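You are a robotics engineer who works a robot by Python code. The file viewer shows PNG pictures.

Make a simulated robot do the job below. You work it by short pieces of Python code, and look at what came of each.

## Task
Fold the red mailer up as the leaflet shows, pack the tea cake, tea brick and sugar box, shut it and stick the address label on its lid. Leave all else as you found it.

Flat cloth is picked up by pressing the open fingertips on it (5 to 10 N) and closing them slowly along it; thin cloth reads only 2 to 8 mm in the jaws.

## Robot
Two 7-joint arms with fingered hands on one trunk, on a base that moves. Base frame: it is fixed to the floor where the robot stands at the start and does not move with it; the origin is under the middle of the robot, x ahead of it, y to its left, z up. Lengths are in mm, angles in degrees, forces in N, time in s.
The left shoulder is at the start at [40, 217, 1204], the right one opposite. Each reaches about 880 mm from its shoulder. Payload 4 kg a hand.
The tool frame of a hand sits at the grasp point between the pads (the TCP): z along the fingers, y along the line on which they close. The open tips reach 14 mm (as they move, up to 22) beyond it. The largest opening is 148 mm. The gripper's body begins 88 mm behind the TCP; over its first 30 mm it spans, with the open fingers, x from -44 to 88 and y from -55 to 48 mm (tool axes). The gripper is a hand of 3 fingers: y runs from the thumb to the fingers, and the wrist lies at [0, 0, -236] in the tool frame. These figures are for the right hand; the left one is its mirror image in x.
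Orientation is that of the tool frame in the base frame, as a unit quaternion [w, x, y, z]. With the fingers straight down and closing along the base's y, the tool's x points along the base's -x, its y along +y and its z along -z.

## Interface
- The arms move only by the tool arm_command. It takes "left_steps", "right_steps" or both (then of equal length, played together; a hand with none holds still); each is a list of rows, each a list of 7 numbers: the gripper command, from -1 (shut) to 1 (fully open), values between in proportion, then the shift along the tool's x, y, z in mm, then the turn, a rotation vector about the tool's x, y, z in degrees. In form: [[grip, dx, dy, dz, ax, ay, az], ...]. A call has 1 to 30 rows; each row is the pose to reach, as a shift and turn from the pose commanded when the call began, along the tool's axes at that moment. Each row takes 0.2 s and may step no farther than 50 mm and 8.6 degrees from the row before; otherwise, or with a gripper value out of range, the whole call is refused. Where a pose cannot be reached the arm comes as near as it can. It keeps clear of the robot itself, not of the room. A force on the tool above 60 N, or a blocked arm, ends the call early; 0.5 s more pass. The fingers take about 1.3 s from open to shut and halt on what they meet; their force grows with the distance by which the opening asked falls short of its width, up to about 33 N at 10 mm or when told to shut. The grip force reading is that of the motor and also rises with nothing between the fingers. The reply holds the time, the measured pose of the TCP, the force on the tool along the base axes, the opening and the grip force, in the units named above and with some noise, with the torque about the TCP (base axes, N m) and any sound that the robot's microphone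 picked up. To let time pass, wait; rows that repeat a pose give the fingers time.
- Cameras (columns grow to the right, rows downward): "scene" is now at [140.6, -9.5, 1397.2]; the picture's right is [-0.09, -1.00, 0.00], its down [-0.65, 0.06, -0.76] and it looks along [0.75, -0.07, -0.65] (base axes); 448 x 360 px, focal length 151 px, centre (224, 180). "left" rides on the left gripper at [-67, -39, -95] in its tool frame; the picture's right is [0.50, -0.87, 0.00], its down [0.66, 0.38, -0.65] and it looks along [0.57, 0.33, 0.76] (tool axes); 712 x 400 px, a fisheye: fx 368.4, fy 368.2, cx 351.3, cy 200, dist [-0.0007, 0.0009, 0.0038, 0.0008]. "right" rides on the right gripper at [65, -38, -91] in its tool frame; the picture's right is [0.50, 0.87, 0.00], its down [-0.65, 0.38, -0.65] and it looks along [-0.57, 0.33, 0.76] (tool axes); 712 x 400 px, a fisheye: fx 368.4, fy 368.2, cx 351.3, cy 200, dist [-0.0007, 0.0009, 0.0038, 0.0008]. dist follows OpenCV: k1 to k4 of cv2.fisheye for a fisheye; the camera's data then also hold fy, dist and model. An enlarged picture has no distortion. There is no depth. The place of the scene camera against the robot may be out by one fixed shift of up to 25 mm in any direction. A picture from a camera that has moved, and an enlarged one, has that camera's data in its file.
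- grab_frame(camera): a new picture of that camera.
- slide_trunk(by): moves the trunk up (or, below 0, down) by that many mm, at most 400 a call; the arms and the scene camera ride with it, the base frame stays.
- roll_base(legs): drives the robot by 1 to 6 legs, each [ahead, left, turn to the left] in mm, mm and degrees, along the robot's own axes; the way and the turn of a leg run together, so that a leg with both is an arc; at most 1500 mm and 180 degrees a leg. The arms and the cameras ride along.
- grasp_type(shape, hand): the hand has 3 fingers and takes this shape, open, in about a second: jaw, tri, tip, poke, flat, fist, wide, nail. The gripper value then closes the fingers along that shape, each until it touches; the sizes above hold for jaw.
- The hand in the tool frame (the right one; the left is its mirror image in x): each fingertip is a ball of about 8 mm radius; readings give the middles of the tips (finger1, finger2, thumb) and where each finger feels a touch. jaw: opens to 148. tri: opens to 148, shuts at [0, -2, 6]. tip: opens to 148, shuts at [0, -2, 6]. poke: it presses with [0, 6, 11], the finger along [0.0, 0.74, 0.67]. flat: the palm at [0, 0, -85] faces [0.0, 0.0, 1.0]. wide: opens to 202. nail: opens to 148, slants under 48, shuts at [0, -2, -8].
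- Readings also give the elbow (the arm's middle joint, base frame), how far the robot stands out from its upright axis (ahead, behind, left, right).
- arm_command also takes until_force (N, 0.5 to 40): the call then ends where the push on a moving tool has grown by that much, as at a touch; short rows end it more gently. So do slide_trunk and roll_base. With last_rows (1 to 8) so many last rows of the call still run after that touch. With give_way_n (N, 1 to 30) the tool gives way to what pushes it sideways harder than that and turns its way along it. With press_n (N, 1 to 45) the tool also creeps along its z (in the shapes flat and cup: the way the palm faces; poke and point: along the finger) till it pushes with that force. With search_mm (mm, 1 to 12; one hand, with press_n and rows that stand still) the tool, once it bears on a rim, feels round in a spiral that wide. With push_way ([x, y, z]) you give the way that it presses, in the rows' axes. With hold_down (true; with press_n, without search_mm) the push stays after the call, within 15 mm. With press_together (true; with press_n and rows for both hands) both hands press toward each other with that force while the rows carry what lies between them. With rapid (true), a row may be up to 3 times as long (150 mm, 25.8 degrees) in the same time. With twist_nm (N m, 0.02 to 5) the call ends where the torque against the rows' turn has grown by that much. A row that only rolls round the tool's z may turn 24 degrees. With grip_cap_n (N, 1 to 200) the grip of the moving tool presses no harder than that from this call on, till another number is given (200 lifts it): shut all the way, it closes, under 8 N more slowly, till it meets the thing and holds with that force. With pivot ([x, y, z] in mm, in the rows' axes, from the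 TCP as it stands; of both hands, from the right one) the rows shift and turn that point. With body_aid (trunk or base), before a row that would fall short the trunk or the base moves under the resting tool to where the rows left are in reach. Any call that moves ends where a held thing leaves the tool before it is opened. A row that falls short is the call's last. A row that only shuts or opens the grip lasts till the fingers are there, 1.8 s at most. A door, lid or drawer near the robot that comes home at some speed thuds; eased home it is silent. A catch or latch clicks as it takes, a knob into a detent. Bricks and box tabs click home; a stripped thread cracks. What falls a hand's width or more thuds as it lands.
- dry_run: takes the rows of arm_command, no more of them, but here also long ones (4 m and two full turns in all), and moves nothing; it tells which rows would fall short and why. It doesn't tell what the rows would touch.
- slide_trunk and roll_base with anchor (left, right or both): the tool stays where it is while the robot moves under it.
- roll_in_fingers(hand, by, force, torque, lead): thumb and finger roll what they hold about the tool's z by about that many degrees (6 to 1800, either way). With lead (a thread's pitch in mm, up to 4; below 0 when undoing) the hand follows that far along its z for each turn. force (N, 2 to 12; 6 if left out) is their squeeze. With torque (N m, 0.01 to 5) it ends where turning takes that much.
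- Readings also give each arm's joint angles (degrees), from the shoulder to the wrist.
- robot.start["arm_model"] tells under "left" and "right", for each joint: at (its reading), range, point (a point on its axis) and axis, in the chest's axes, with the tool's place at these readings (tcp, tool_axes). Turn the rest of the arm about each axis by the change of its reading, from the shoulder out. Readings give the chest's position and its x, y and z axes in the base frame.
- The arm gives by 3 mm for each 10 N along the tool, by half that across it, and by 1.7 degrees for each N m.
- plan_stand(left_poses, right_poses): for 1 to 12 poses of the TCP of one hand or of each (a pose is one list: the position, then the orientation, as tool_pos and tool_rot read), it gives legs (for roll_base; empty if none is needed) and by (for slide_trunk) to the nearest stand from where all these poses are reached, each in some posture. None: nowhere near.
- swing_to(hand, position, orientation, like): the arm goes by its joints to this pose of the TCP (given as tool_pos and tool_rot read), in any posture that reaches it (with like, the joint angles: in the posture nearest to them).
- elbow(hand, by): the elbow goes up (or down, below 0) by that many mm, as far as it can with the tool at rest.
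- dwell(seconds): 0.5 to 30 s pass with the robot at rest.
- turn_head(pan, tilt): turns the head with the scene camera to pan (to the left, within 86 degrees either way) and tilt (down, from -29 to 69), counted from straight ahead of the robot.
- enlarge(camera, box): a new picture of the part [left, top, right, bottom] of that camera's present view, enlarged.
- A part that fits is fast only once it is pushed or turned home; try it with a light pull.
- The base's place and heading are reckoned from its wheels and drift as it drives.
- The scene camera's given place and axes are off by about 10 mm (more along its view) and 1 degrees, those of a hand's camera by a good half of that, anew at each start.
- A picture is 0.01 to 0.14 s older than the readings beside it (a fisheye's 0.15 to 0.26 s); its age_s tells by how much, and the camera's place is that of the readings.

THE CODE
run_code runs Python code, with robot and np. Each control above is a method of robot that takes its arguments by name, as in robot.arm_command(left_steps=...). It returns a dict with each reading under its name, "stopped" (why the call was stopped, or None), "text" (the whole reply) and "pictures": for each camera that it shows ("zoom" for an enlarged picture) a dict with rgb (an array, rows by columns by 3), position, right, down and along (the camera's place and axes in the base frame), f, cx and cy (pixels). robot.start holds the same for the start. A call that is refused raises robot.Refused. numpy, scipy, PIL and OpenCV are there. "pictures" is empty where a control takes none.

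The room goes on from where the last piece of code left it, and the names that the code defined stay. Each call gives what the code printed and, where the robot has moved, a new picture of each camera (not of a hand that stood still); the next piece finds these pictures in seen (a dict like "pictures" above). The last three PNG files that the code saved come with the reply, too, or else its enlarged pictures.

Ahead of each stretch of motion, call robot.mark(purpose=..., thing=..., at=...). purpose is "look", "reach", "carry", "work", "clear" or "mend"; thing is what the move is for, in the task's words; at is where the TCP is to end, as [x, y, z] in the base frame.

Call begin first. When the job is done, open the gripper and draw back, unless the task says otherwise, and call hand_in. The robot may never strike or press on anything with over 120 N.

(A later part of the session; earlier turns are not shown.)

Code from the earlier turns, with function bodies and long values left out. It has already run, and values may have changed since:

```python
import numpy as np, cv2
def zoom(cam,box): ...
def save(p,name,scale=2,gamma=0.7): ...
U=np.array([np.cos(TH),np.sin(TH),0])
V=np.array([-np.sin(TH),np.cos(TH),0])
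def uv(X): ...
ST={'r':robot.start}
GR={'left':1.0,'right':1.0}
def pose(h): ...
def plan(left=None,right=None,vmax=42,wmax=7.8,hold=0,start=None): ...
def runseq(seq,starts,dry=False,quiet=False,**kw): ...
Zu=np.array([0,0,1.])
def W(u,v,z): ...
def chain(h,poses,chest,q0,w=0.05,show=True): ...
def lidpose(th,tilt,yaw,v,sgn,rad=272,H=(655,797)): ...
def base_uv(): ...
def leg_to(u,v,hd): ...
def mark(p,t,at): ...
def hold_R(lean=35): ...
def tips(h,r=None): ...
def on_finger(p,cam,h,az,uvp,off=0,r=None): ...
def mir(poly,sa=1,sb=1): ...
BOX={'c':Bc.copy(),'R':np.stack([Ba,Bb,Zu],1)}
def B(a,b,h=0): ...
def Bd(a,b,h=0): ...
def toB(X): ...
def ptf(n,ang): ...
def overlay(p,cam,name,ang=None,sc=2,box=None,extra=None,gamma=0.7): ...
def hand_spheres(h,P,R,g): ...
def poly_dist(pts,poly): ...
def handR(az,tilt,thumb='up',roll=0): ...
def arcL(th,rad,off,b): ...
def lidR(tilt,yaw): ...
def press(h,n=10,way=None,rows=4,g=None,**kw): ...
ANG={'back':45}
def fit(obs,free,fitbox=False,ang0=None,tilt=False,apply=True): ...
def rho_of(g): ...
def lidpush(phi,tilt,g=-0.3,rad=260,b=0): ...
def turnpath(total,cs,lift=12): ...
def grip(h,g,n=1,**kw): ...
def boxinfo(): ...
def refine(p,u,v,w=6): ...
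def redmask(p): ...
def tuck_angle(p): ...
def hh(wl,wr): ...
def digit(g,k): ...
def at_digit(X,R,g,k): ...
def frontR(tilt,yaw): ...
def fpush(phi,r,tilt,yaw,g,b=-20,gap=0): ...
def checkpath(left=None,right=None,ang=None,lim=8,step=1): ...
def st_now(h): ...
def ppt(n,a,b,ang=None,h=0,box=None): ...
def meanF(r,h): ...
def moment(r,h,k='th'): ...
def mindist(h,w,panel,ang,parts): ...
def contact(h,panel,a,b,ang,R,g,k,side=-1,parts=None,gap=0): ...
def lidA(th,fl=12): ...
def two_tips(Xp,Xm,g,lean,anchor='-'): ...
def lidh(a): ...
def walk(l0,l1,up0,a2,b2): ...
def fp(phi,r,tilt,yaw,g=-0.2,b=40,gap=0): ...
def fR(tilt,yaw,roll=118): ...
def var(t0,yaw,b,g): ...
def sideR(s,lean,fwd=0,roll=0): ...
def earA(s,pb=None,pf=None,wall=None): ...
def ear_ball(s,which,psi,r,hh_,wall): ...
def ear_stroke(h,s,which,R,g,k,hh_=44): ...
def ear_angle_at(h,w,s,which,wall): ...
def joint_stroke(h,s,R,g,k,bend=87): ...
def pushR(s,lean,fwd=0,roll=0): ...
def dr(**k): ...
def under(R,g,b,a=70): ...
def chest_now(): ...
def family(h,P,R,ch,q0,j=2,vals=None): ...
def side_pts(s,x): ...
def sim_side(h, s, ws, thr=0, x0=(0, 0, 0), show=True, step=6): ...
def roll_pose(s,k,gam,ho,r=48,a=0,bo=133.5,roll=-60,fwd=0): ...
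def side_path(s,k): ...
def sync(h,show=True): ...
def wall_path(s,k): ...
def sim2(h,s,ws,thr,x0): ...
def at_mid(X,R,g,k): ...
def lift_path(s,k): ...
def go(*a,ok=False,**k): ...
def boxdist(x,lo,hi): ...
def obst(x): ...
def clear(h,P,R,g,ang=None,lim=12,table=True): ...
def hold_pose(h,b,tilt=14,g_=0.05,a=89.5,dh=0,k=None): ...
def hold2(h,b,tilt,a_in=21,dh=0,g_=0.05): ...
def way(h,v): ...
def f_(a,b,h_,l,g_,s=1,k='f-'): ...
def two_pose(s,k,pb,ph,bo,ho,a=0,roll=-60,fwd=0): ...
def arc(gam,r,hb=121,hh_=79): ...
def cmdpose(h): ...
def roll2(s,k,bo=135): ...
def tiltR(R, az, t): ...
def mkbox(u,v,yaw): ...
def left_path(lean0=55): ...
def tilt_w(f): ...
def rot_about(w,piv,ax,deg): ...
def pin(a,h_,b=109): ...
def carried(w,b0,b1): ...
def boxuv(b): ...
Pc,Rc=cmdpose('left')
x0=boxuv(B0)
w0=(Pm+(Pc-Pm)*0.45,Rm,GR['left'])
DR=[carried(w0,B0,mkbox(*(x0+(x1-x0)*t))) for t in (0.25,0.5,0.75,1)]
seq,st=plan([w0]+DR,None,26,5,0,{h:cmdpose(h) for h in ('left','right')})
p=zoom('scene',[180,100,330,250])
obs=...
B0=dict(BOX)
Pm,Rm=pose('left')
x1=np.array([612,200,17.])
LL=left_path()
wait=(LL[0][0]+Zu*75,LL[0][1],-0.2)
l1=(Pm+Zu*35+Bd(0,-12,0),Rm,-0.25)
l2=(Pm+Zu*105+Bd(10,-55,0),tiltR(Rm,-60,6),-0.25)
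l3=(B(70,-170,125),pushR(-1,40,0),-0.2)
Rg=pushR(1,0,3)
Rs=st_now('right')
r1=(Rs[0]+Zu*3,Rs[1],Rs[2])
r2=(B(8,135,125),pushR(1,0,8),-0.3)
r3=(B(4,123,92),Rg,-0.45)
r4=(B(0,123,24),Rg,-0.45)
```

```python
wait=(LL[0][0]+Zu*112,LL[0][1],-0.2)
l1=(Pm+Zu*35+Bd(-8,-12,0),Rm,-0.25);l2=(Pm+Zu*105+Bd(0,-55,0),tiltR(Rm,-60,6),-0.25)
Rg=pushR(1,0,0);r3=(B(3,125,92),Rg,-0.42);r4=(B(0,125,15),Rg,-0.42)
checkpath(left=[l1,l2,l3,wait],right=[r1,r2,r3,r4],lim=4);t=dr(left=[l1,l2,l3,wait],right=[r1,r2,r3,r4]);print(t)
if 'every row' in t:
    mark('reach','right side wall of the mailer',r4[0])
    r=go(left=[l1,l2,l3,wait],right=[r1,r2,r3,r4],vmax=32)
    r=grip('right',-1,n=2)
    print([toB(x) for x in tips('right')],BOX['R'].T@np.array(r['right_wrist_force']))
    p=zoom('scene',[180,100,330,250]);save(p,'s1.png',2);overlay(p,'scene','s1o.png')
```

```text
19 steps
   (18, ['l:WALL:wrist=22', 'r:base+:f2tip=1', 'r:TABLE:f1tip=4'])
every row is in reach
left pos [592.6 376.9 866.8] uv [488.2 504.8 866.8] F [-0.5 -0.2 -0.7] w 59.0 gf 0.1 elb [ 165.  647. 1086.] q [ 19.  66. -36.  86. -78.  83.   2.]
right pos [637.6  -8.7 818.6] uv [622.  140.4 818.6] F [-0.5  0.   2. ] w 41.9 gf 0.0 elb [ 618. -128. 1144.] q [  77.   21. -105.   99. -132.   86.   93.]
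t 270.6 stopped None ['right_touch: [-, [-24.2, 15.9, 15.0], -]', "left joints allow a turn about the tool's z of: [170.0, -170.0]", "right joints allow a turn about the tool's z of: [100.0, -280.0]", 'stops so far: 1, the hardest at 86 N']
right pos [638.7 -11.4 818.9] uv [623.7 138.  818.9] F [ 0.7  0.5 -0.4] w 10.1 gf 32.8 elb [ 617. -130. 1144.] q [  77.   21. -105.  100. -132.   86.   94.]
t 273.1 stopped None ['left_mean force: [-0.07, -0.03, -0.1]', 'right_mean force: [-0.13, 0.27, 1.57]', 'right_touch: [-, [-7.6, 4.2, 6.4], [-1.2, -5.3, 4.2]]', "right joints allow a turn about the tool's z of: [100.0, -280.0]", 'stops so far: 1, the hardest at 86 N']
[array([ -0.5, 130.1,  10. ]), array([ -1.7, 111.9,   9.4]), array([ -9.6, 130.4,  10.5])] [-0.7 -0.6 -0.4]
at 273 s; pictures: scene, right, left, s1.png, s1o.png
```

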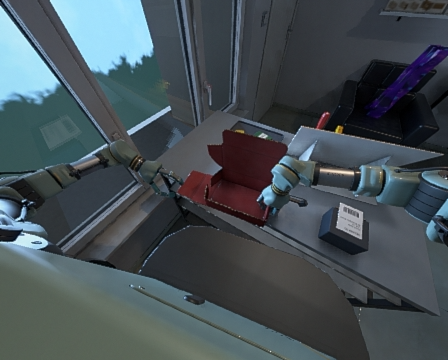

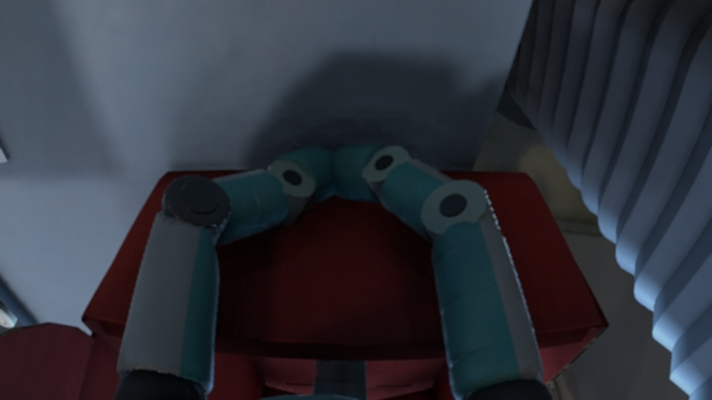

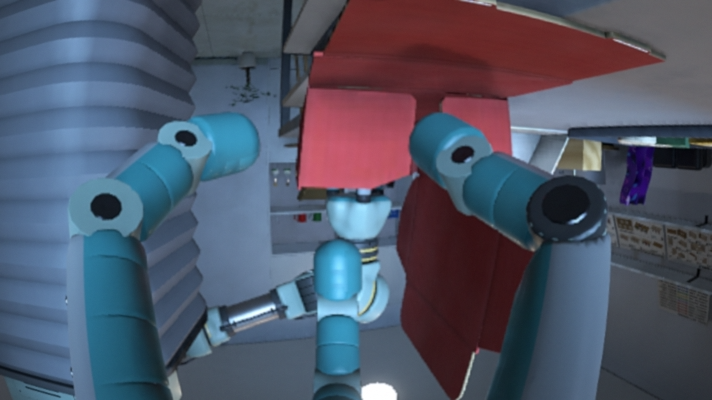

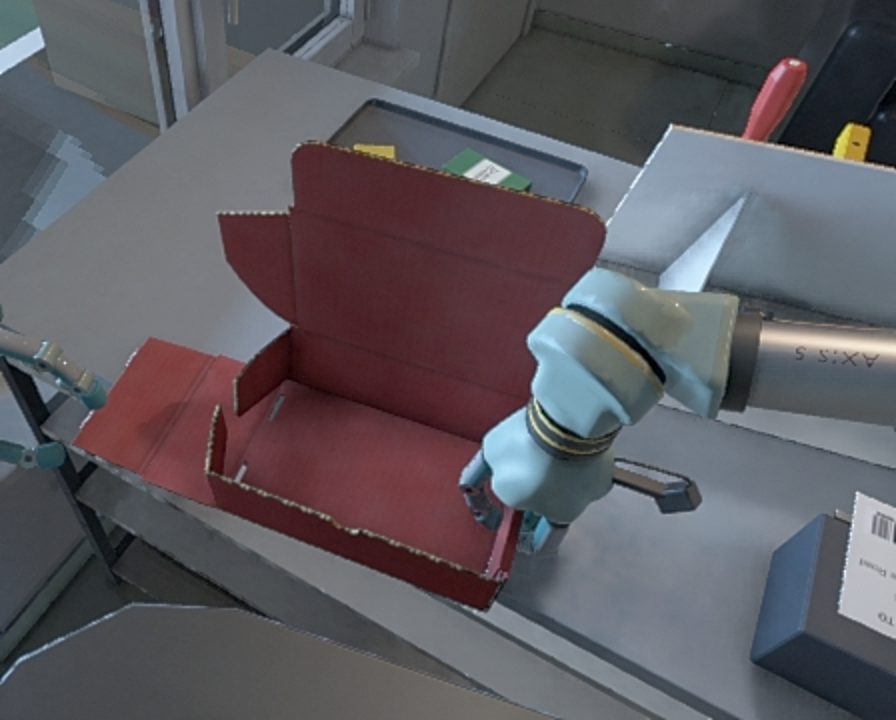

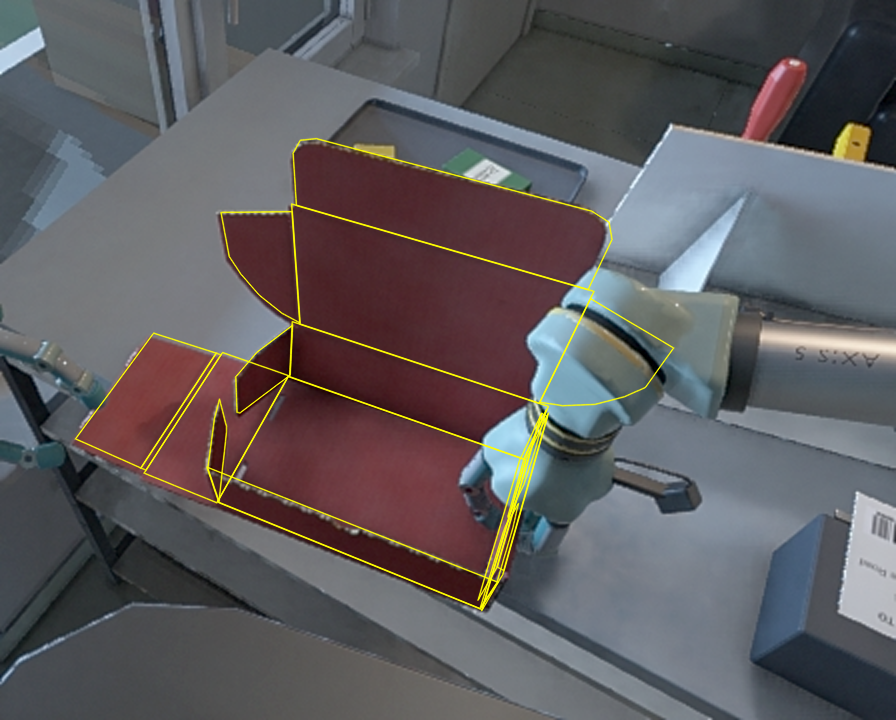

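```python
BOX.update(mkbox(601.5,262,8.5));B0=dict(BOX);x0=boxuv(B0)
sync('right');w0=st_now('right');DR=[carried(w0,B0,mkbox(*(x0+(x1-x0)*t))) for t in (0.5,1)]
BOX.update(mkbox(*x1));print([c for c in clear('right',*DR[-1],lim=20) if c[0].isupper()]);BOX.update(B0)
t=dr(right=DR);print(t)
if 'every row' in t:
    mark('carry','red mailer',DR[-1][0])
    r=go(right=DR,vmax=16,wmax=2.5)
    BOX.update(mkbox(*x1))
    mark('work','red mailer',DR[-1][0])
    r=press('right',25,hold_down=True)
    p=zoom('scene',[180,100,330,250]);save(p,'s1.png',2);overlay(p,'scene','s1o.png')
    pl=robot.grab_frame(camera='left')['pictures']['left'];overlay(pl,'left','l1o.png')
```

```text
sync right [-0.  0. -0.]
['TABLE:f1tip=3']
every row is in reach
right pos [652.2 -73.1 818.6] uv [651.2  81.2 818.6] F [ 0.2 -0.1 -1.3] w 10.2 gf 23.0 elb [ 614. -184. 1161.] q [  78.   29. -107.  100. -129.   82.   79.]
t 274.5 stopped None ['right_touch: [-, [-7.9, 5.1, 6.1], -]', "right joints allow a turn about the tool's z of: [120.0, -260.0]", 'stops so far: 1, the hardest at 86 N']
right pos [653.  -72.8 815.6] uv [652.   81.7 815.6] F [-4.9 -3.2 24.1] w 11.0 gf 32.6 elb [ 614. -184. 1157.] q [  78.   29. -107.  100. -129.   81.   79.]
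t 275.7 stopped None ['left_mean force: [0.14, 0.02, -0.04]', 'right_mean force: [-2.69, -2.43, 15.98]', 'right_still pressing with: 25', 'right_touch: [-, [-7.6, 5.8, 7.2], [-0.6, -5.7, 3.7]]', "right joints allow a turn about the tool's z of: [120.0, -270.0]", 'stops so far: 1, the hardest at 86 N']
tips [array([ -2.5, 130.4,   8.6]), array([ -2. , 111.4,   7.6]), array([-11. , 129.3,   8.4])]
at 276 s; pictures: scene, right, s1.png, s1o.png, l1o.png
```

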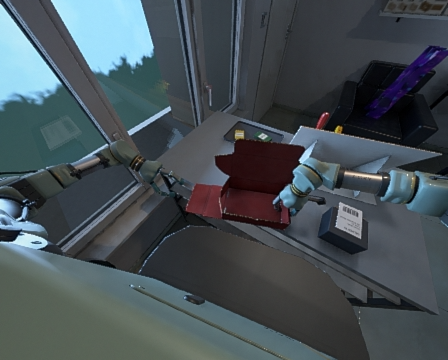

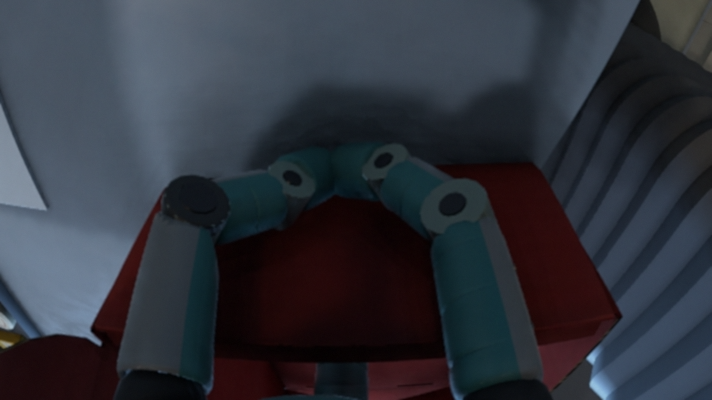

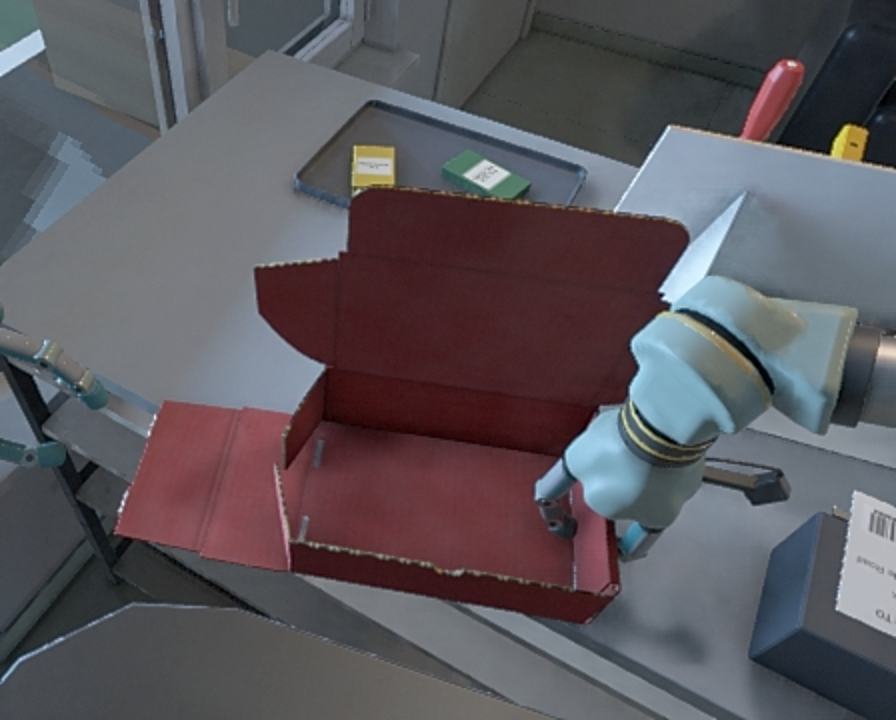

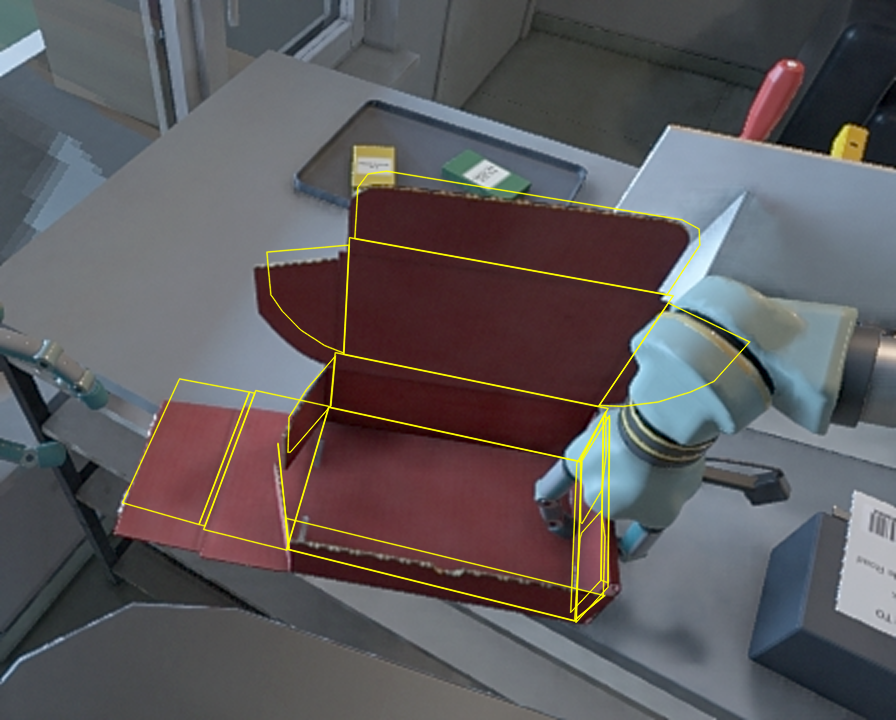

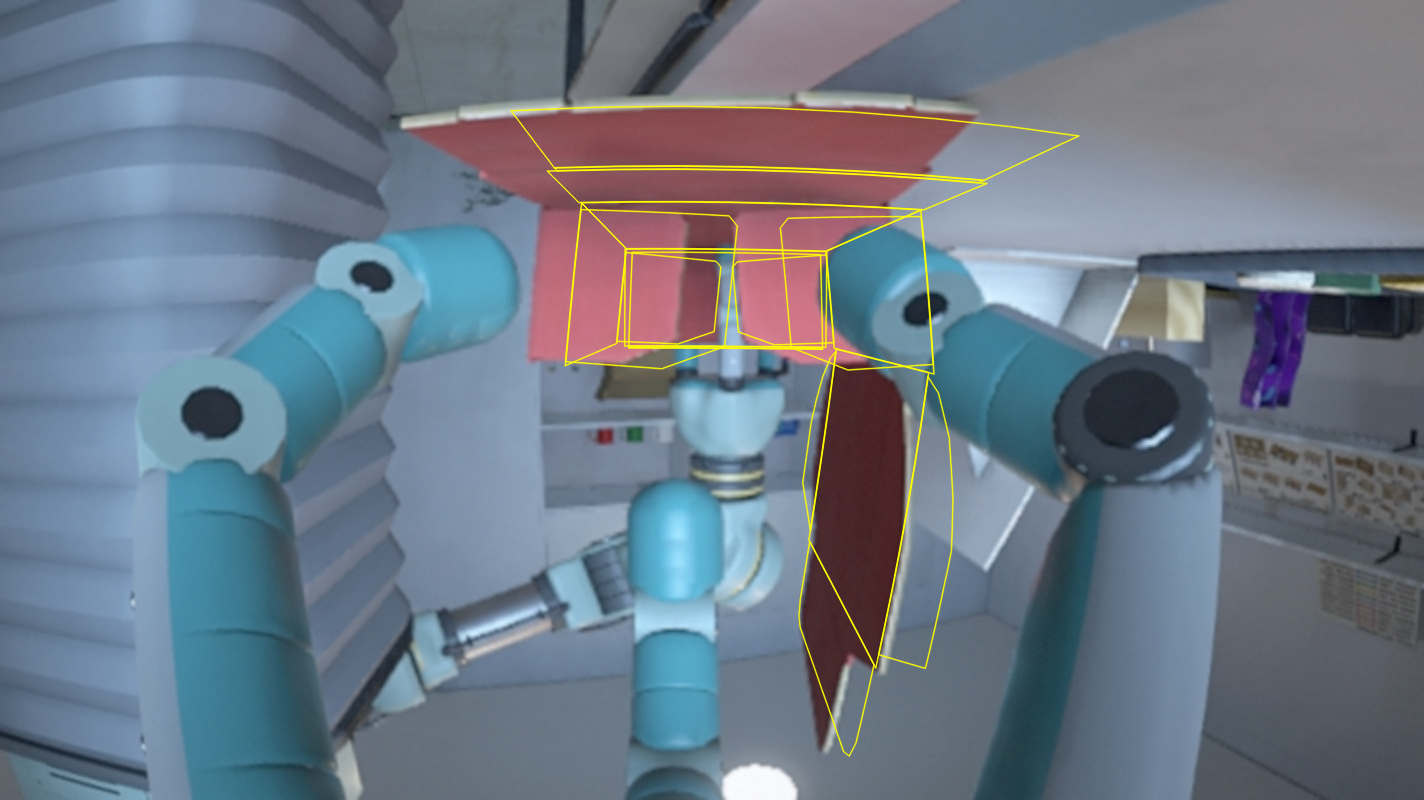

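```python
obs=[(p,'scene',2,[('front',152.3,-121,291,541),('front',152.3,121,612,597),('base',80,124,585,624),('base',78,-122.5,290,570),('innerM',73,-278,116,533),('innerM',-73,-278,165,401),('sideM',79,-198.5,201,557),('lid',-310,-113,339,253),('flapM',-277,-178,254,267),('back',-155,-121,326,366)]),
     (pl,'left',2,[('innerM',73,-278,402,128),('innerM',-73,-278,978,117),('base',78,-121,543,207),('front',152.3,-121,529,359)])]
ang,box=fit(obs,['front','back','lid'],fitbox=True);boxinfo();overlay(pl,'left','l1o.png');print([toB(x) for x in tips('right')])
LL=left_path();print([clear('left',*w,lim=6) for w in LL[:2]])
F=dict(ANG);ANG.update(fearM=88,bearM=88)
for thr in (0,60):
    print(thr);sim_side('left',-1,LL[1:],thr,step=4)
ANG.update(F)
```

```text
{'front': 84.6, 'back': 83.2, 'lid': 12.9} box [-9.2 -1.6  4.4] res [-2.  -0.1  2.1  0.1  0.9  1.1 -0.8  0.3  0.2  1.2 -0.5  0.4  1.  -0.8 -0.2 -1.4 -0.5  1.7 -1.2 -0.6  1.2 -0.6  0.4  0.4  0.7 -0.6  0.2  2.4]
box centre [603.4 196.3 804.2] yaw(a from -u) 21.4 up [0.0, 0.0, 1.0]
[array([ -1.8, 129.9,   8.6]), array([ -2.7, 110.9,   7.6]), array([-10.3, 129.5,   8.4])]
[[], ['innerM-:f12=-11']]
0
1 [0. 0. 0.] inner f1tip -3.0 []
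2 [1. 1. 1.] inner thtip -0.0 []
3 [8. 7. 7.] inner th2 -0.0 []
4 [12. 11. 11.] inner th2 -0.0 []
5 [15. 15. 15.] inner th1 -0.0 []
6 [20. 19. 18.] inner th2 -0.0 []
7 [35. 18. 11.] inner th2 -0.0 []
60
1 [0. 0. 0.] inner f1tip -3.0 []
2 [2. 0. 0.] inner thtip 0.0 []
3 [12.  3.  2.] inner th2 -0.0 []
4 [18.  5.  5.] inner th2 -0.0 []
5 [23.  7.  7.] inner th1 -0.0 []
6 [29. 10. 10.] inner th0 -0.0 []
7 [35. 13. 13.] inner th0 -0.0 []
at 276 s; pictures: l1o.png
```

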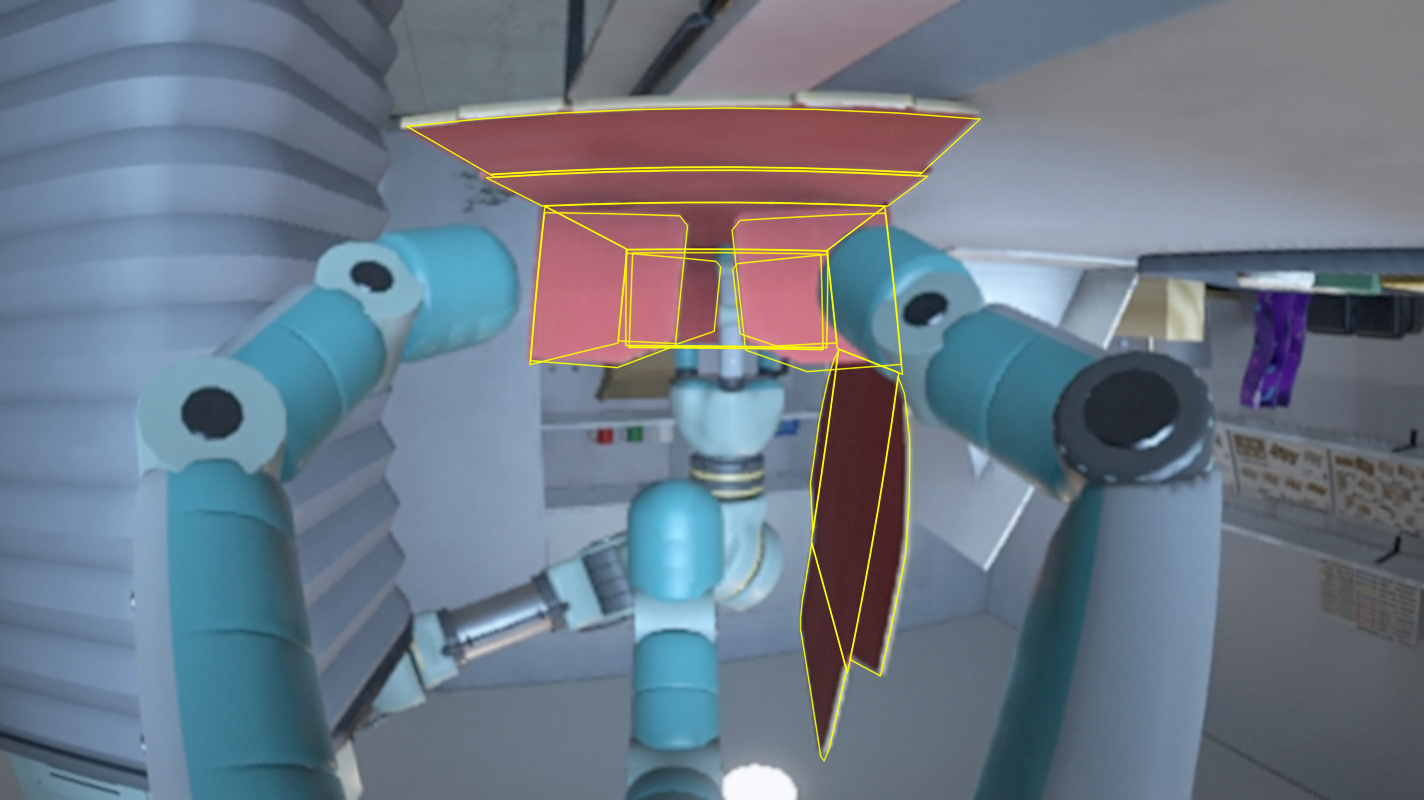

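```python
def left_path():
    L=[(20,305,-27,65,0.1),(20,257,-34,65,0.1),(20,254,0,62,0.1),(18,246,34,54,0.05),(15,232,62,45,0),(12,212,76,37,-0.05),(8,186,74,31,-0.1),(3,160,67,29,-0.1),(0,139,66,28,-0.1)]
    return [f_(a,b,h_,l,g_,-1,'f+') for a,b,h_,l,g_ in L]
LL=left_path();print([clear('left',*w,lim=6) for w in LL[:2]],[[c for c in clear('left',*w,lim=8) if c[0].isupper()] for w in LL])
F=dict(ANG);ANG.update(fearM=88,bearM=88)
for thr in (0,60):
    print(thr);sim_side('left',-1,LL[1:],thr,step=4)
ANG.update(F)
OV=[f_(0,126,96,29,0,-1,'f+'),f_(0,102,108,31,0.08,-1,'f+'),two_pose(-1,'f+',72,103,137,64),two_pose(-1,'f+',81,101,135.5,60)]
R2=roll2(-1,'f+')
def pinL(a,h_,fwd,b=109,g_=-1):
    R=pushR(-1,0,fwd);return (B(a,-b,h_)-R@np.array([14.9,7.4,2.8]),R,g_)
pre0=(pose('left')[0]+Bd(8,-30,-20),LL[0][1],0)
print(dr(left=[pre0]+LL));print(dr(left=[pre0]+LL[::2]+OV+R2[::2]+[pinL(-40,20,30),pinL(-42,8,38)]))
qs=chain('left',[w[:2] for w in [pre0,LL[0],LL[1],LL[4],OV[3],R2[-1],pinL(-40,20,30),pinL(-42,8,38)]],chest_now(),ST['r']['left_joint angles'])
```

```text
[['WALL:wrist=12'], ['innerM-:f11=0']] [['WALL:wrist=12'], [], [], [], [], [], [], [], []]
0
1 [7. 6. 6.] inner f11 -0.0 []
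2 [13. 14. 14.] inner f11 -0.0 []
3 [20. 20. 20.] inner f12 -0.0 []
4 [26. 26. 26.] inner f12 -0.0 []
5 [38. 36. 35.] inner f1tip -0.0 []
6 [68. 47. 36.] side f12 -0.0 []
7 [85. 38. 27.] side f12 -0.0 []
60
1 [11.  2.  2.] inner f11 -0.0 []
2 [22.  5.  6.] inner f11 -0.0 []
3 [31. 10. 10.] inner f11 -0.0 []
4 [38. 15. 15.] inner f11 -0.0 []
5 [48. 19. 18.] inner f12 -0.0 []
6 [69. 13.  5.] inner f12 -0.0 []
7 [85.  8.  0.] side f12 -0.0 []
every row is in reach
left hand would fall short: row 29, 30 (row 29: joint 3, 5 at its end (1 is at the shoulder); short by 8.0 mm and 5.0 degrees; another posture of the arm reaches the last pose; with body_aid the robot
[471. 530. 849.] q [ 14.  62. -32.  73. -70.  90. -14.] err 0.0 0.0 elb [ 155.  637. 1063.] wr [393. 729. 949.]
[464. 497. 736.] q [ 15.  50. -38.  56. -75.  90. -27.] err 0.0 0.0 elb [ 185.  593. 1000.] wr [386. 696. 835.]
[482. 453. 729.] q [ 13.  47. -37.  63. -75.  82. -19.] err 0.0 0.0 elb [184. 581. 986.] wr [404. 651. 828.]
[492. 440. 839.] q [ 15.  61. -32. 103. -99.  71.  31.] err 0.0 0.0 elb [ 159.  634. 1057.] wr [ 431.  596. 1005.]
[559. 309. 883.] q [  34.   44.  -44.  114. -130.   86.   63.] err 0.0 0.0 elb [ 275.  585. 1018.] wr [ 508.  441. 1071.]
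[558. 312. 840.] q [  62.   32.  -82.  109. -150.  109.   78.] err 0.0 0.0 elb [ 400.  546. 1085.] wr [ 557.  315. 1076.]
[593. 327. 826.] q [  96.   12. -145.  118. -162.   72.  150.] err 1.6 1.7 elb [ 497.  455. 1252.] wr [ 490.  282. 1034.]
[594. 328. 814.] q [  94.    8. -145.  115. -162.   77.  150.] err 7.7 8.1 elb [ 506.  432. 1238.] wr [ 493.  261. 1018.]
at 276 s; pictures: scene
```

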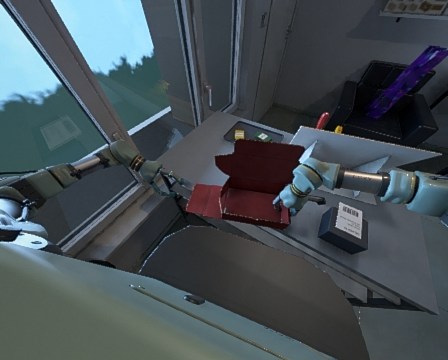

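```python
LL[0]=f_(20,298,-27,65,0.1,-1,'f+')
print(toB(pose('left')[0]),[toB(x) for x in tips('left')])
pre0=f_(20,300,40,62,0,-1,'f+')
checkpath(left=[pre0,LL[0],LL[1]],lim=6);t=dr(left=[pre0]+LL);print(t)
if 'every row' in t:
    mark('reach','left side wall of the mailer',LL[1][0])
    r=go(left=[pre0,LL[0],LL[1]],vmax=28)
    print([toB(x) for x in tips('left')])
```

```text
[  -5.9 -328.8   65. ] [array([  25.3, -336.6,   45.8]), array([  -3. , -302.8,   92.3]), array([ -38.5, -331.1,   46.1])]
8 steps
   (0, ['l:WALL:wrist=21'])
   (1, ['l:WALL:wrist=21'])
   (2, ['l:WALL:wrist=22'])
   (3, ['l:WALL:wrist=21'])
   (4, ['l:WALL:wrist=19'])
   (5, ['l:WALL:wrist=18'])
   (7, ['l:innerM-:f11=0'])
every row is in reach
left pos [572.1 326.6 727. ] uv [480.  451.1 727. ] F [0.3 0.4 0.3] w 80.8 gf 0.0 elb [185. 582. 989.] q [ 13.  48. -38.  63. -73.  81. -20.]
t 277.8 stopped None ['right_still pressing with: 25', 'right_touch: [-, [-8.3, 6.2, 7.5], [-1.3, -6.0, 3.0]]', "left joints allow a turn about the tool's z of: [150.0, -200.0]", 'stops so far: 1, the hardest at 86 N']
[array([  63.5, -286.5, -101.5]), array([  21.8, -256.4,  -35.8]), array([ -19.1, -287.3, -101.3])]
at 278 s; pictures: scene, left
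```

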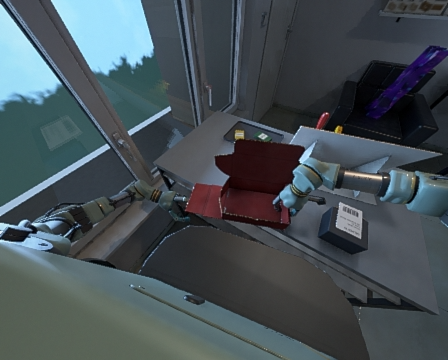

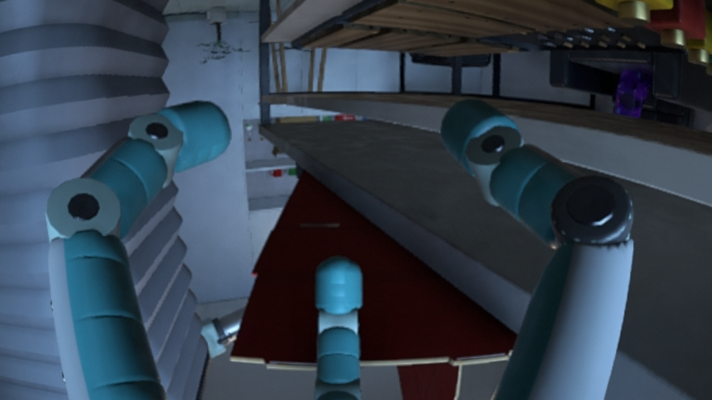

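```python
mark('work','left side wall of the mailer',LL[-1][0])
r=go(left=LL[2:],vmax=18,wmax=5)
print([toB(x) for x in tips('left')],BOX['R'].T@np.array(r['left_wrist_force']))
p=zoom('scene',[190,130,310,240]);save(p,'s1.png',2)
```

```text
left pos [608.  228.8 860.3] uv [537.8 364.4 860.3] F [-2.4  7.2  8.7] w 67.3 gf 0.0 elb [ 262.  620. 1063.] q [  39.   53.  -54.  115. -128.   82.   64.]
t 281.6 stopped None ['left_touch: [[-35.4, 23.9, 15.4], [36.1, 20.2, 14.1], -]', 'right_still pressing with: 25', 'right_touch: [-, [-7.4, 6.4, 5.0], [-1.2, -4.8, 2.7]]', "left joints allow a turn about the tool's z of: [250.0, -140.0]", 'stops so far: 1, the hardest at 86 N']
[array([  35.1, -196.7,   40.6]), array([   1.1, -141.1,   71.9]), array([ -35.8, -196.2,   41. ])] [ 1.4 -7.5  8.7]
at 282 s; pictures: scene, left, s1.png
```

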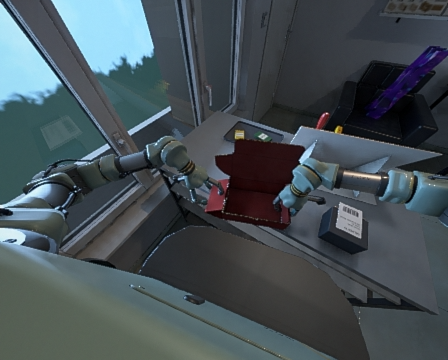

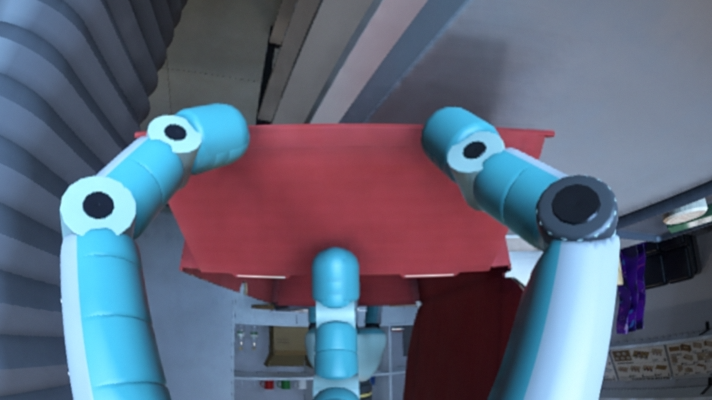

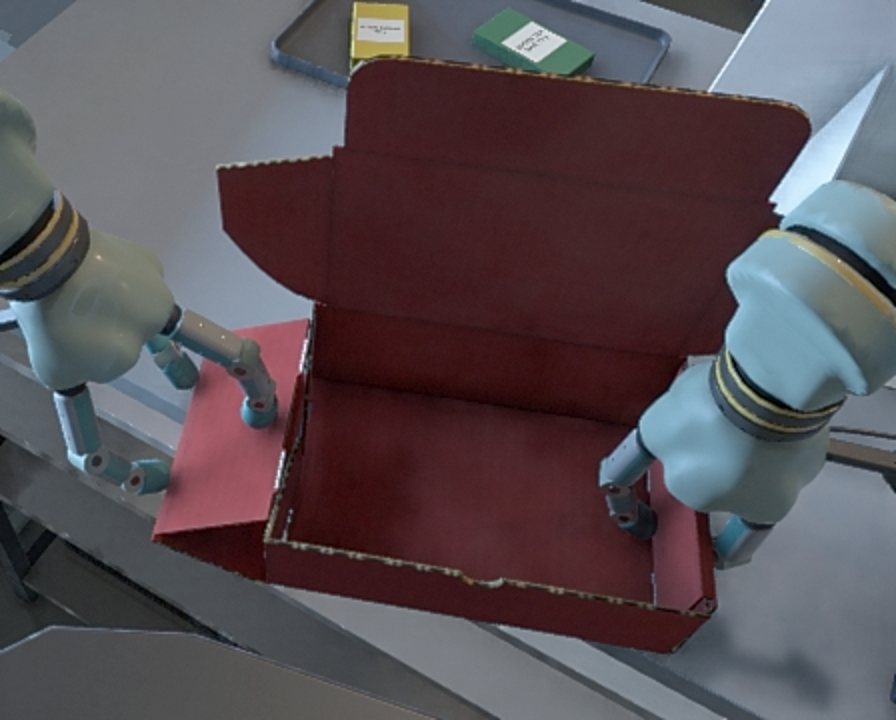

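```python
pl=seen['left']
obs=[(p,'scene',2,[('front',152.3,-121,266,538),('front',152.3,121,706,612),('base',80,124,672,654),('base',78,-122.5,266,582),('sideM',79,-198.5,152,538),('innerM',73,-278,268,521),('innerM',-73,-278,310,319),('lid',-310,-113,334,148),('flapM',-277,-178,217,166),('back',-155,-121,315,304)]),
     (pl,'left',1,[('sideM',79,-198.5,135,134),('sideM',-79,-198.5,554,133),('innerM',73,-278,182,271),('innerM',-73,-278,510,267)])]
ang,box=fit(obs,['front','back','lid','sideM','spineM','innerM'],fitbox=True,ang0=dict(ANG,sideM=30,spineM=60,innerM=60,fearM=85,bearM=85));boxinfo();overlay(p,'scene','s1o.png')
print([toB(x) for x in tips('left')],toB(ppt('innerM',0,-278)),toB(ppt('innerM',0,-204)),toB(ppt('sideM',0,-198.5)))
```

```text
{'front': 85.6, 'back': 85.2, 'lid': 10.3, 'sideM': 24.3, 'spineM': 115.3, 'innerM': 10.8} box [ 1.3 -0.3  0. ] res [ -0.2  -0.8   1.8   0.6  -1.3   0.   -0.2  -1.7   0.6   1.5  -1.5   0.   -1.8   1.4  -0.2  -1.6   0.    2.4  -1.   -0.5   2.3  -0.2  -0.2   1.1
  10.7  -0.4 -10.7   1.5]
box centre [604.8 196.3 804.2] yaw(a from -u) 21.4 up [0.0, 0.0, 1.0]
[array([  36.3, -197.2,   40.6]), array([   2.4, -141.6,   71.9]), array([ -34.6, -196.7,   41. ])] [   0.  -122.4   70.9] [   0.  -186.4   34.7] [   0.  -190.6   31.1]
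at 282 s; pictures: s1o.png
```

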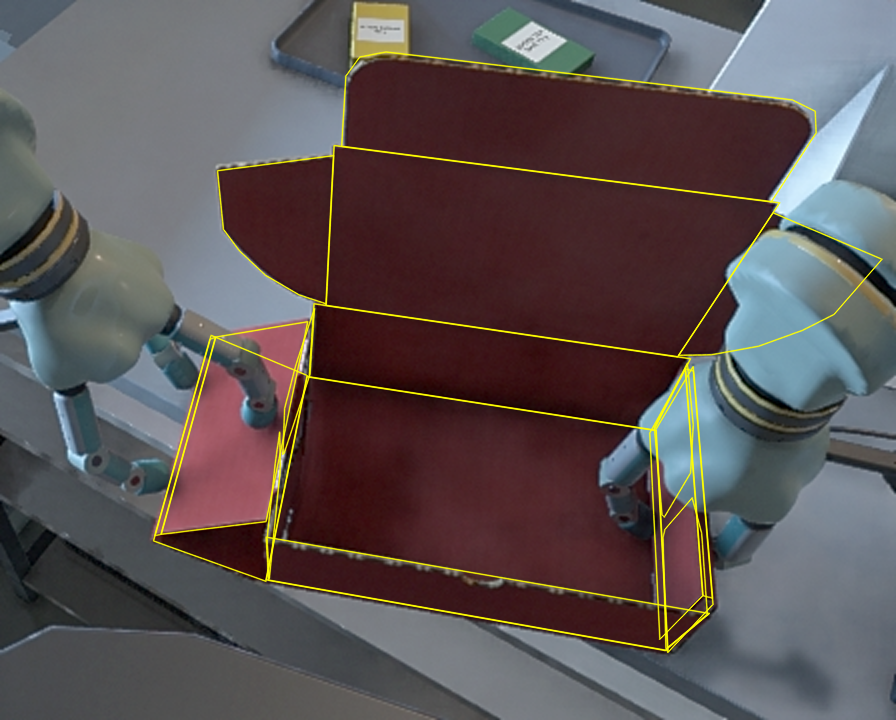

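```python
ANG.update(spineM=63,innerM=63)
def tw(pb,ph,bo,ho,a=0,fwd=0):return two_pose(-1,'f+',pb,ph,bo,ho,a=a,fwd=fwd)
M1=[tw(150,76,210,42,8),tw(162,74,216,18,20),tw(168,70,210,2,22),tw(171,70,192,4,22)]
M2=[tw(165,82,187,18.5,20),tw(150.5,96,180,34.5,14),tw(130,105,169,48,8),tw(107,107,155,58.5,3),tw(91,104,144,62,0),tw(81,101,135.5,60,0)]
print([round(w[2],2) for w in M1+M2])
print([[c for c in clear('left',*w,lim=8) if c[0].isupper() or c.startswith(('flap','lid'))] for w in M1+M2])
for A in (dict(ANG,sideM=24,spineM=55,innerM=55),dict(ANG,sideM=11,spineM=58,innerM=58)):
    print([[c for c in clear('left',*w,ang=A,lim=2) if ':f1' not in c] for w in M1])
print(dr(left=M1+M2+R2))
```

```text
[np.float64(0.03), np.float64(0.19), np.float64(0.22), np.float64(0.03), np.float64(-0.01), np.float64(0.01), np.float64(0.03), np.float64(0.01), np.float64(0.0), np.float64(0.01)]
[[], [], ['TABLE:thtip=5'], ['TABLE:th2=5'], [], [], [], [], [], []]
[[], [], [], []]
[[], [], [], ['sideM-:f22=-1', 'sideM-:th2=-1', 'spineM-:f22=-1', 'spineM-:th2=-1']]
every row is in reach
at 282 s; pictures: scene
```

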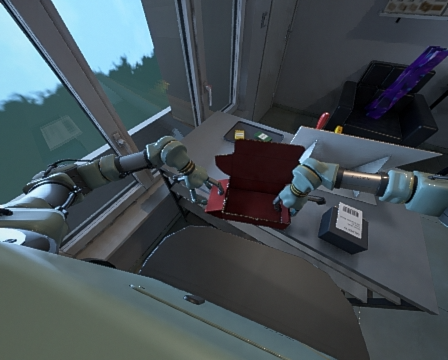

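```python
M1=[tw(150,76,210,42,8),tw(162,74,216,19,22),tw(168,70,210,4,25),tw(171,70,192,6,25)]
mark('mend','left side wall of the mailer',M1[-1][0])
r=go(left=M1,vmax=14,wmax=6,ok=True)
print([toB(x) for x in tips('left')],BOX['R'].T@np.array(r['left_wrist_force']))
p=zoom('scene',[190,150,270,230]);save(p,'s1.png',2)
```

```text
left pos [583.1 239.  834.1] uv [511.2 368.5 834.1] F [-3.3  6.2  7.2] w 64.8 gf 1.9 elb [ 159.  594. 1000.] q [  9.  51. -32.  92. -71.  66.   6.]
t 284.4 stopped None ['left_touch: [[-34.1, 15.0, 12.9], -, [-5.0, -38.2, 12.7]]', 'right_still pressing with: 25', 'right_touch: [-, [-7.2, 6.1, 5.4], -]', "left joints allow a turn about the tool's z of: [180.0, -230.0]", 'stops so far: 1, the hardest at 86 N']
[array([  56.9, -195.1,   11.1]), array([  23.9, -174.8,   68.4]), array([  -7.1, -196.6,   11.9])] [ 2.4 -6.6  7.2]
at 284 s; pictures: scene, left, s1.png
```

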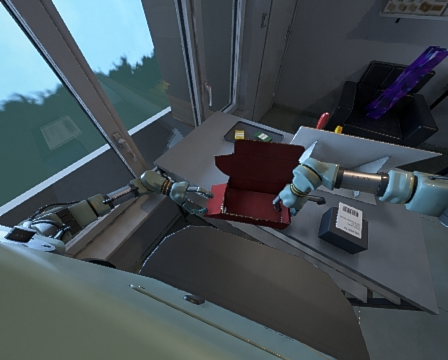

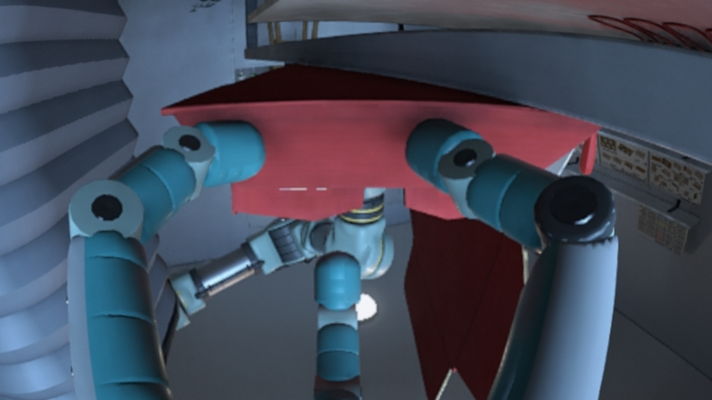

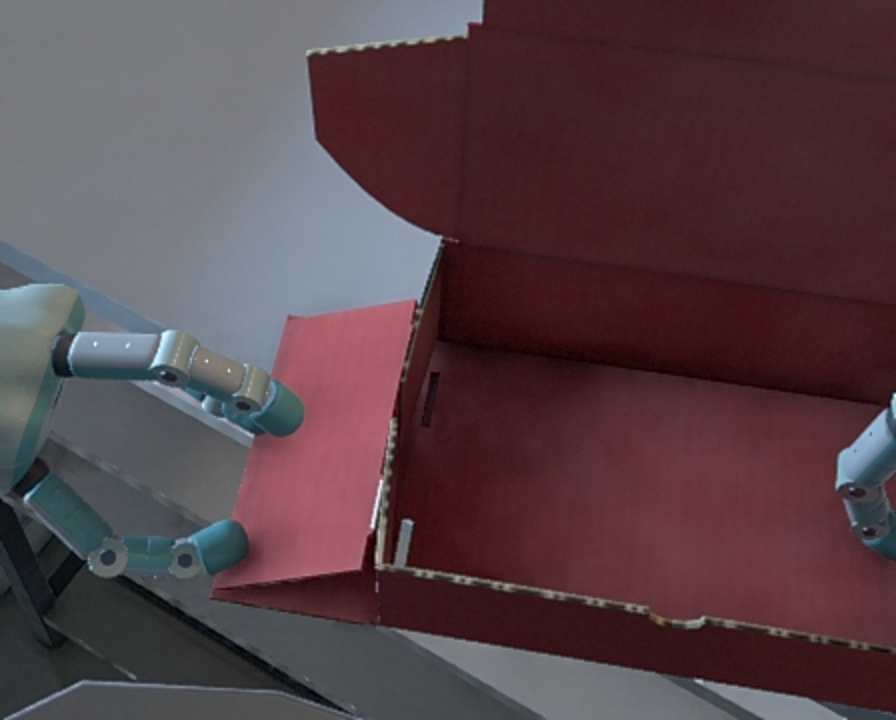

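```python
def om(b,h_,l,a,g_=0.0):return at_mid(B(a,-b,h_),pushR(-1,l,0),g_,'f+')
A_=[om(228,16,70,26),om(228,-15,74,26),om(191,-15,77,26)]
M2=[om(189,6,75,25),om(187,18.5,71,21),om(180,34.5,64,14),om(169,48,56,8),om(155,58.5,46,3),om(144,62,40,0),om(135.5,60,37,0)]
print([toB(w[0]+w[1]@digit(0,'f+')).round().tolist() for w in A_+M2])
print([[c for c in clear('left',*w,lim=8) if c[0].isupper()] for w in A_+M2])
t=dr(left=A_+M2);print(t)
if 'every row' in t:
    mark('mend','left side wall of the mailer',A_[-1][0])
    r=go(left=A_,vmax=16,wmax=6,ok=True)
    print([toB(x) for x in tips('left')],BOX['R'].T@np.array(r['left_wrist_force']))
    p=zoom('scene',[190,150,270,230]);save(p,'s1.png',2)
```

```text
[[26.0, -205.0, 79.0], [26.0, -209.0, 50.0], [26.0, -176.0, 51.0], [25.0, -172.0, 71.0], [21.0, -165.0, 82.0], [14.0, -150.0, 95.0], [8.0, -131.0, 104.0], [3.0, -108.0, 107.0], [0.0, -92.0, 105.0], [0.0, -82.0, 101.0]]
[[], [], ['TABLE:th2=7'], [], [], [], [], [], [], []]
every row is in reach
left pos [577.6 257.2 838.6] uv [501.6 384.9 838.6] F [-0.1 -0.1 -0.1] w 73.7 gf 0.0 elb [ 156.  601. 1011.] q [  8.  53. -32.  91. -70.  69.   4.]
t 285.6 stopped stopped in row 4 (left hand): the held thing left the tool; the commanded pose is now the measured one ['left_touch: [-, [41.4, 19.6, 14.5], -]', 'right_still pressing with: 25', 'right_touch: [-, [-7.8, 6.2, 5.7], -]', "left joints allow a turn about the tool's z of: [170.0, -230.0]", 'stops so far: 1, the hardest at 86 N', 'stopped in row 4 (left hand): the held thing left the tool; the commanded pose is now the measured one']
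[array([  65.9, -215. ,   11.2]), array([  26.1, -193.7,   74.8]), array([ -11. , -214.9,   11.9])] [ 0.1  0.1 -0.1]
at 286 s; pictures: scene, left, s1.png
```

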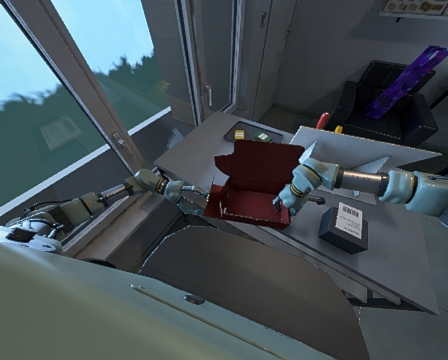

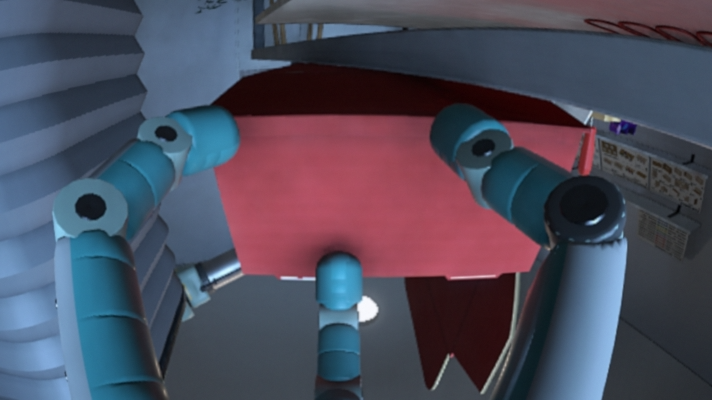

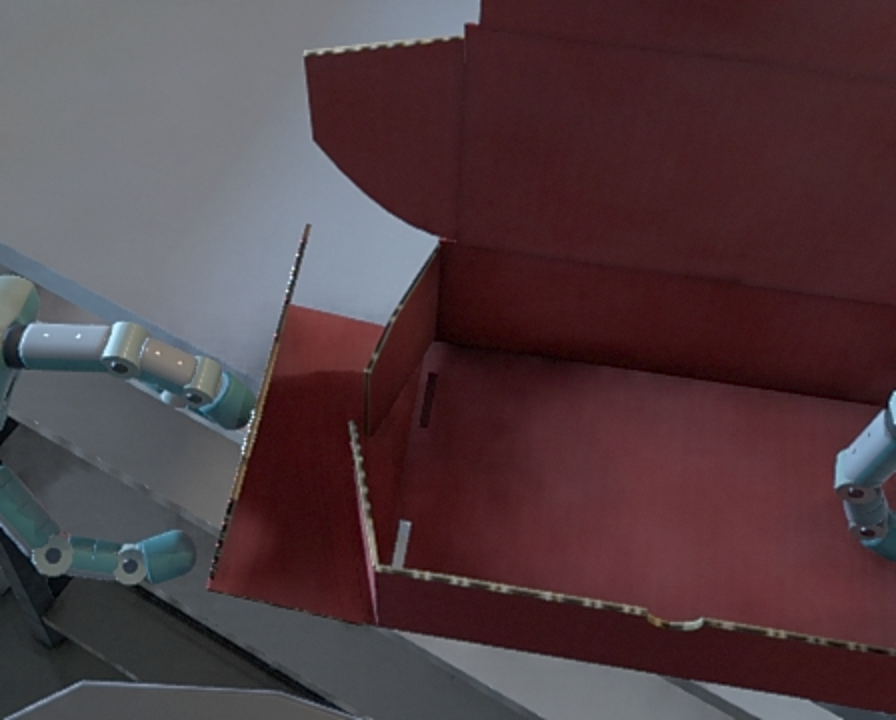

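```python
sync('left');GR['left']=0.0
A_=[om(222,0,72,26),om(219,-15,74,26),om(191,-15,77,26)]
r=go(left=A_,vmax=14,wmax=6,ok=True)
print([toB(x) for x in tips('left')],BOX['R'].T@np.array(r['left_wrist_force']))
p=zoom('scene',[190,150,270,230]);save(p,'s1.png',2)
```

```text
sync left [ 0.  0. -0.]
left pos [583.1 236.8 811.8] uv [511.7 366.4 811.8] F [-0.1  1.2  0.5] w 73.7 gf 0.1 elb [171. 576. 978.] q [  9.  46. -33.  83. -68.  73.  -6.]
t 287.8 stopped None ['left_touch: [-, [40.9, 19.7, 15.5], -]', 'right_still pressing with: 25', 'right_touch: [-, [-6.8, 5.8, 5.0], -]', "left joints allow a turn about the tool's z of: [160.0, -240.0]", 'stops so far: 1, the hardest at 86 N']
[array([  63.1, -191.9,  -16. ]), array([  25.2, -176.1,   50. ]), array([ -14.4, -191.2,  -15.9])] [-0.1 -1.2  0.5]
at 288 s; pictures: scene, left, s1.png
```

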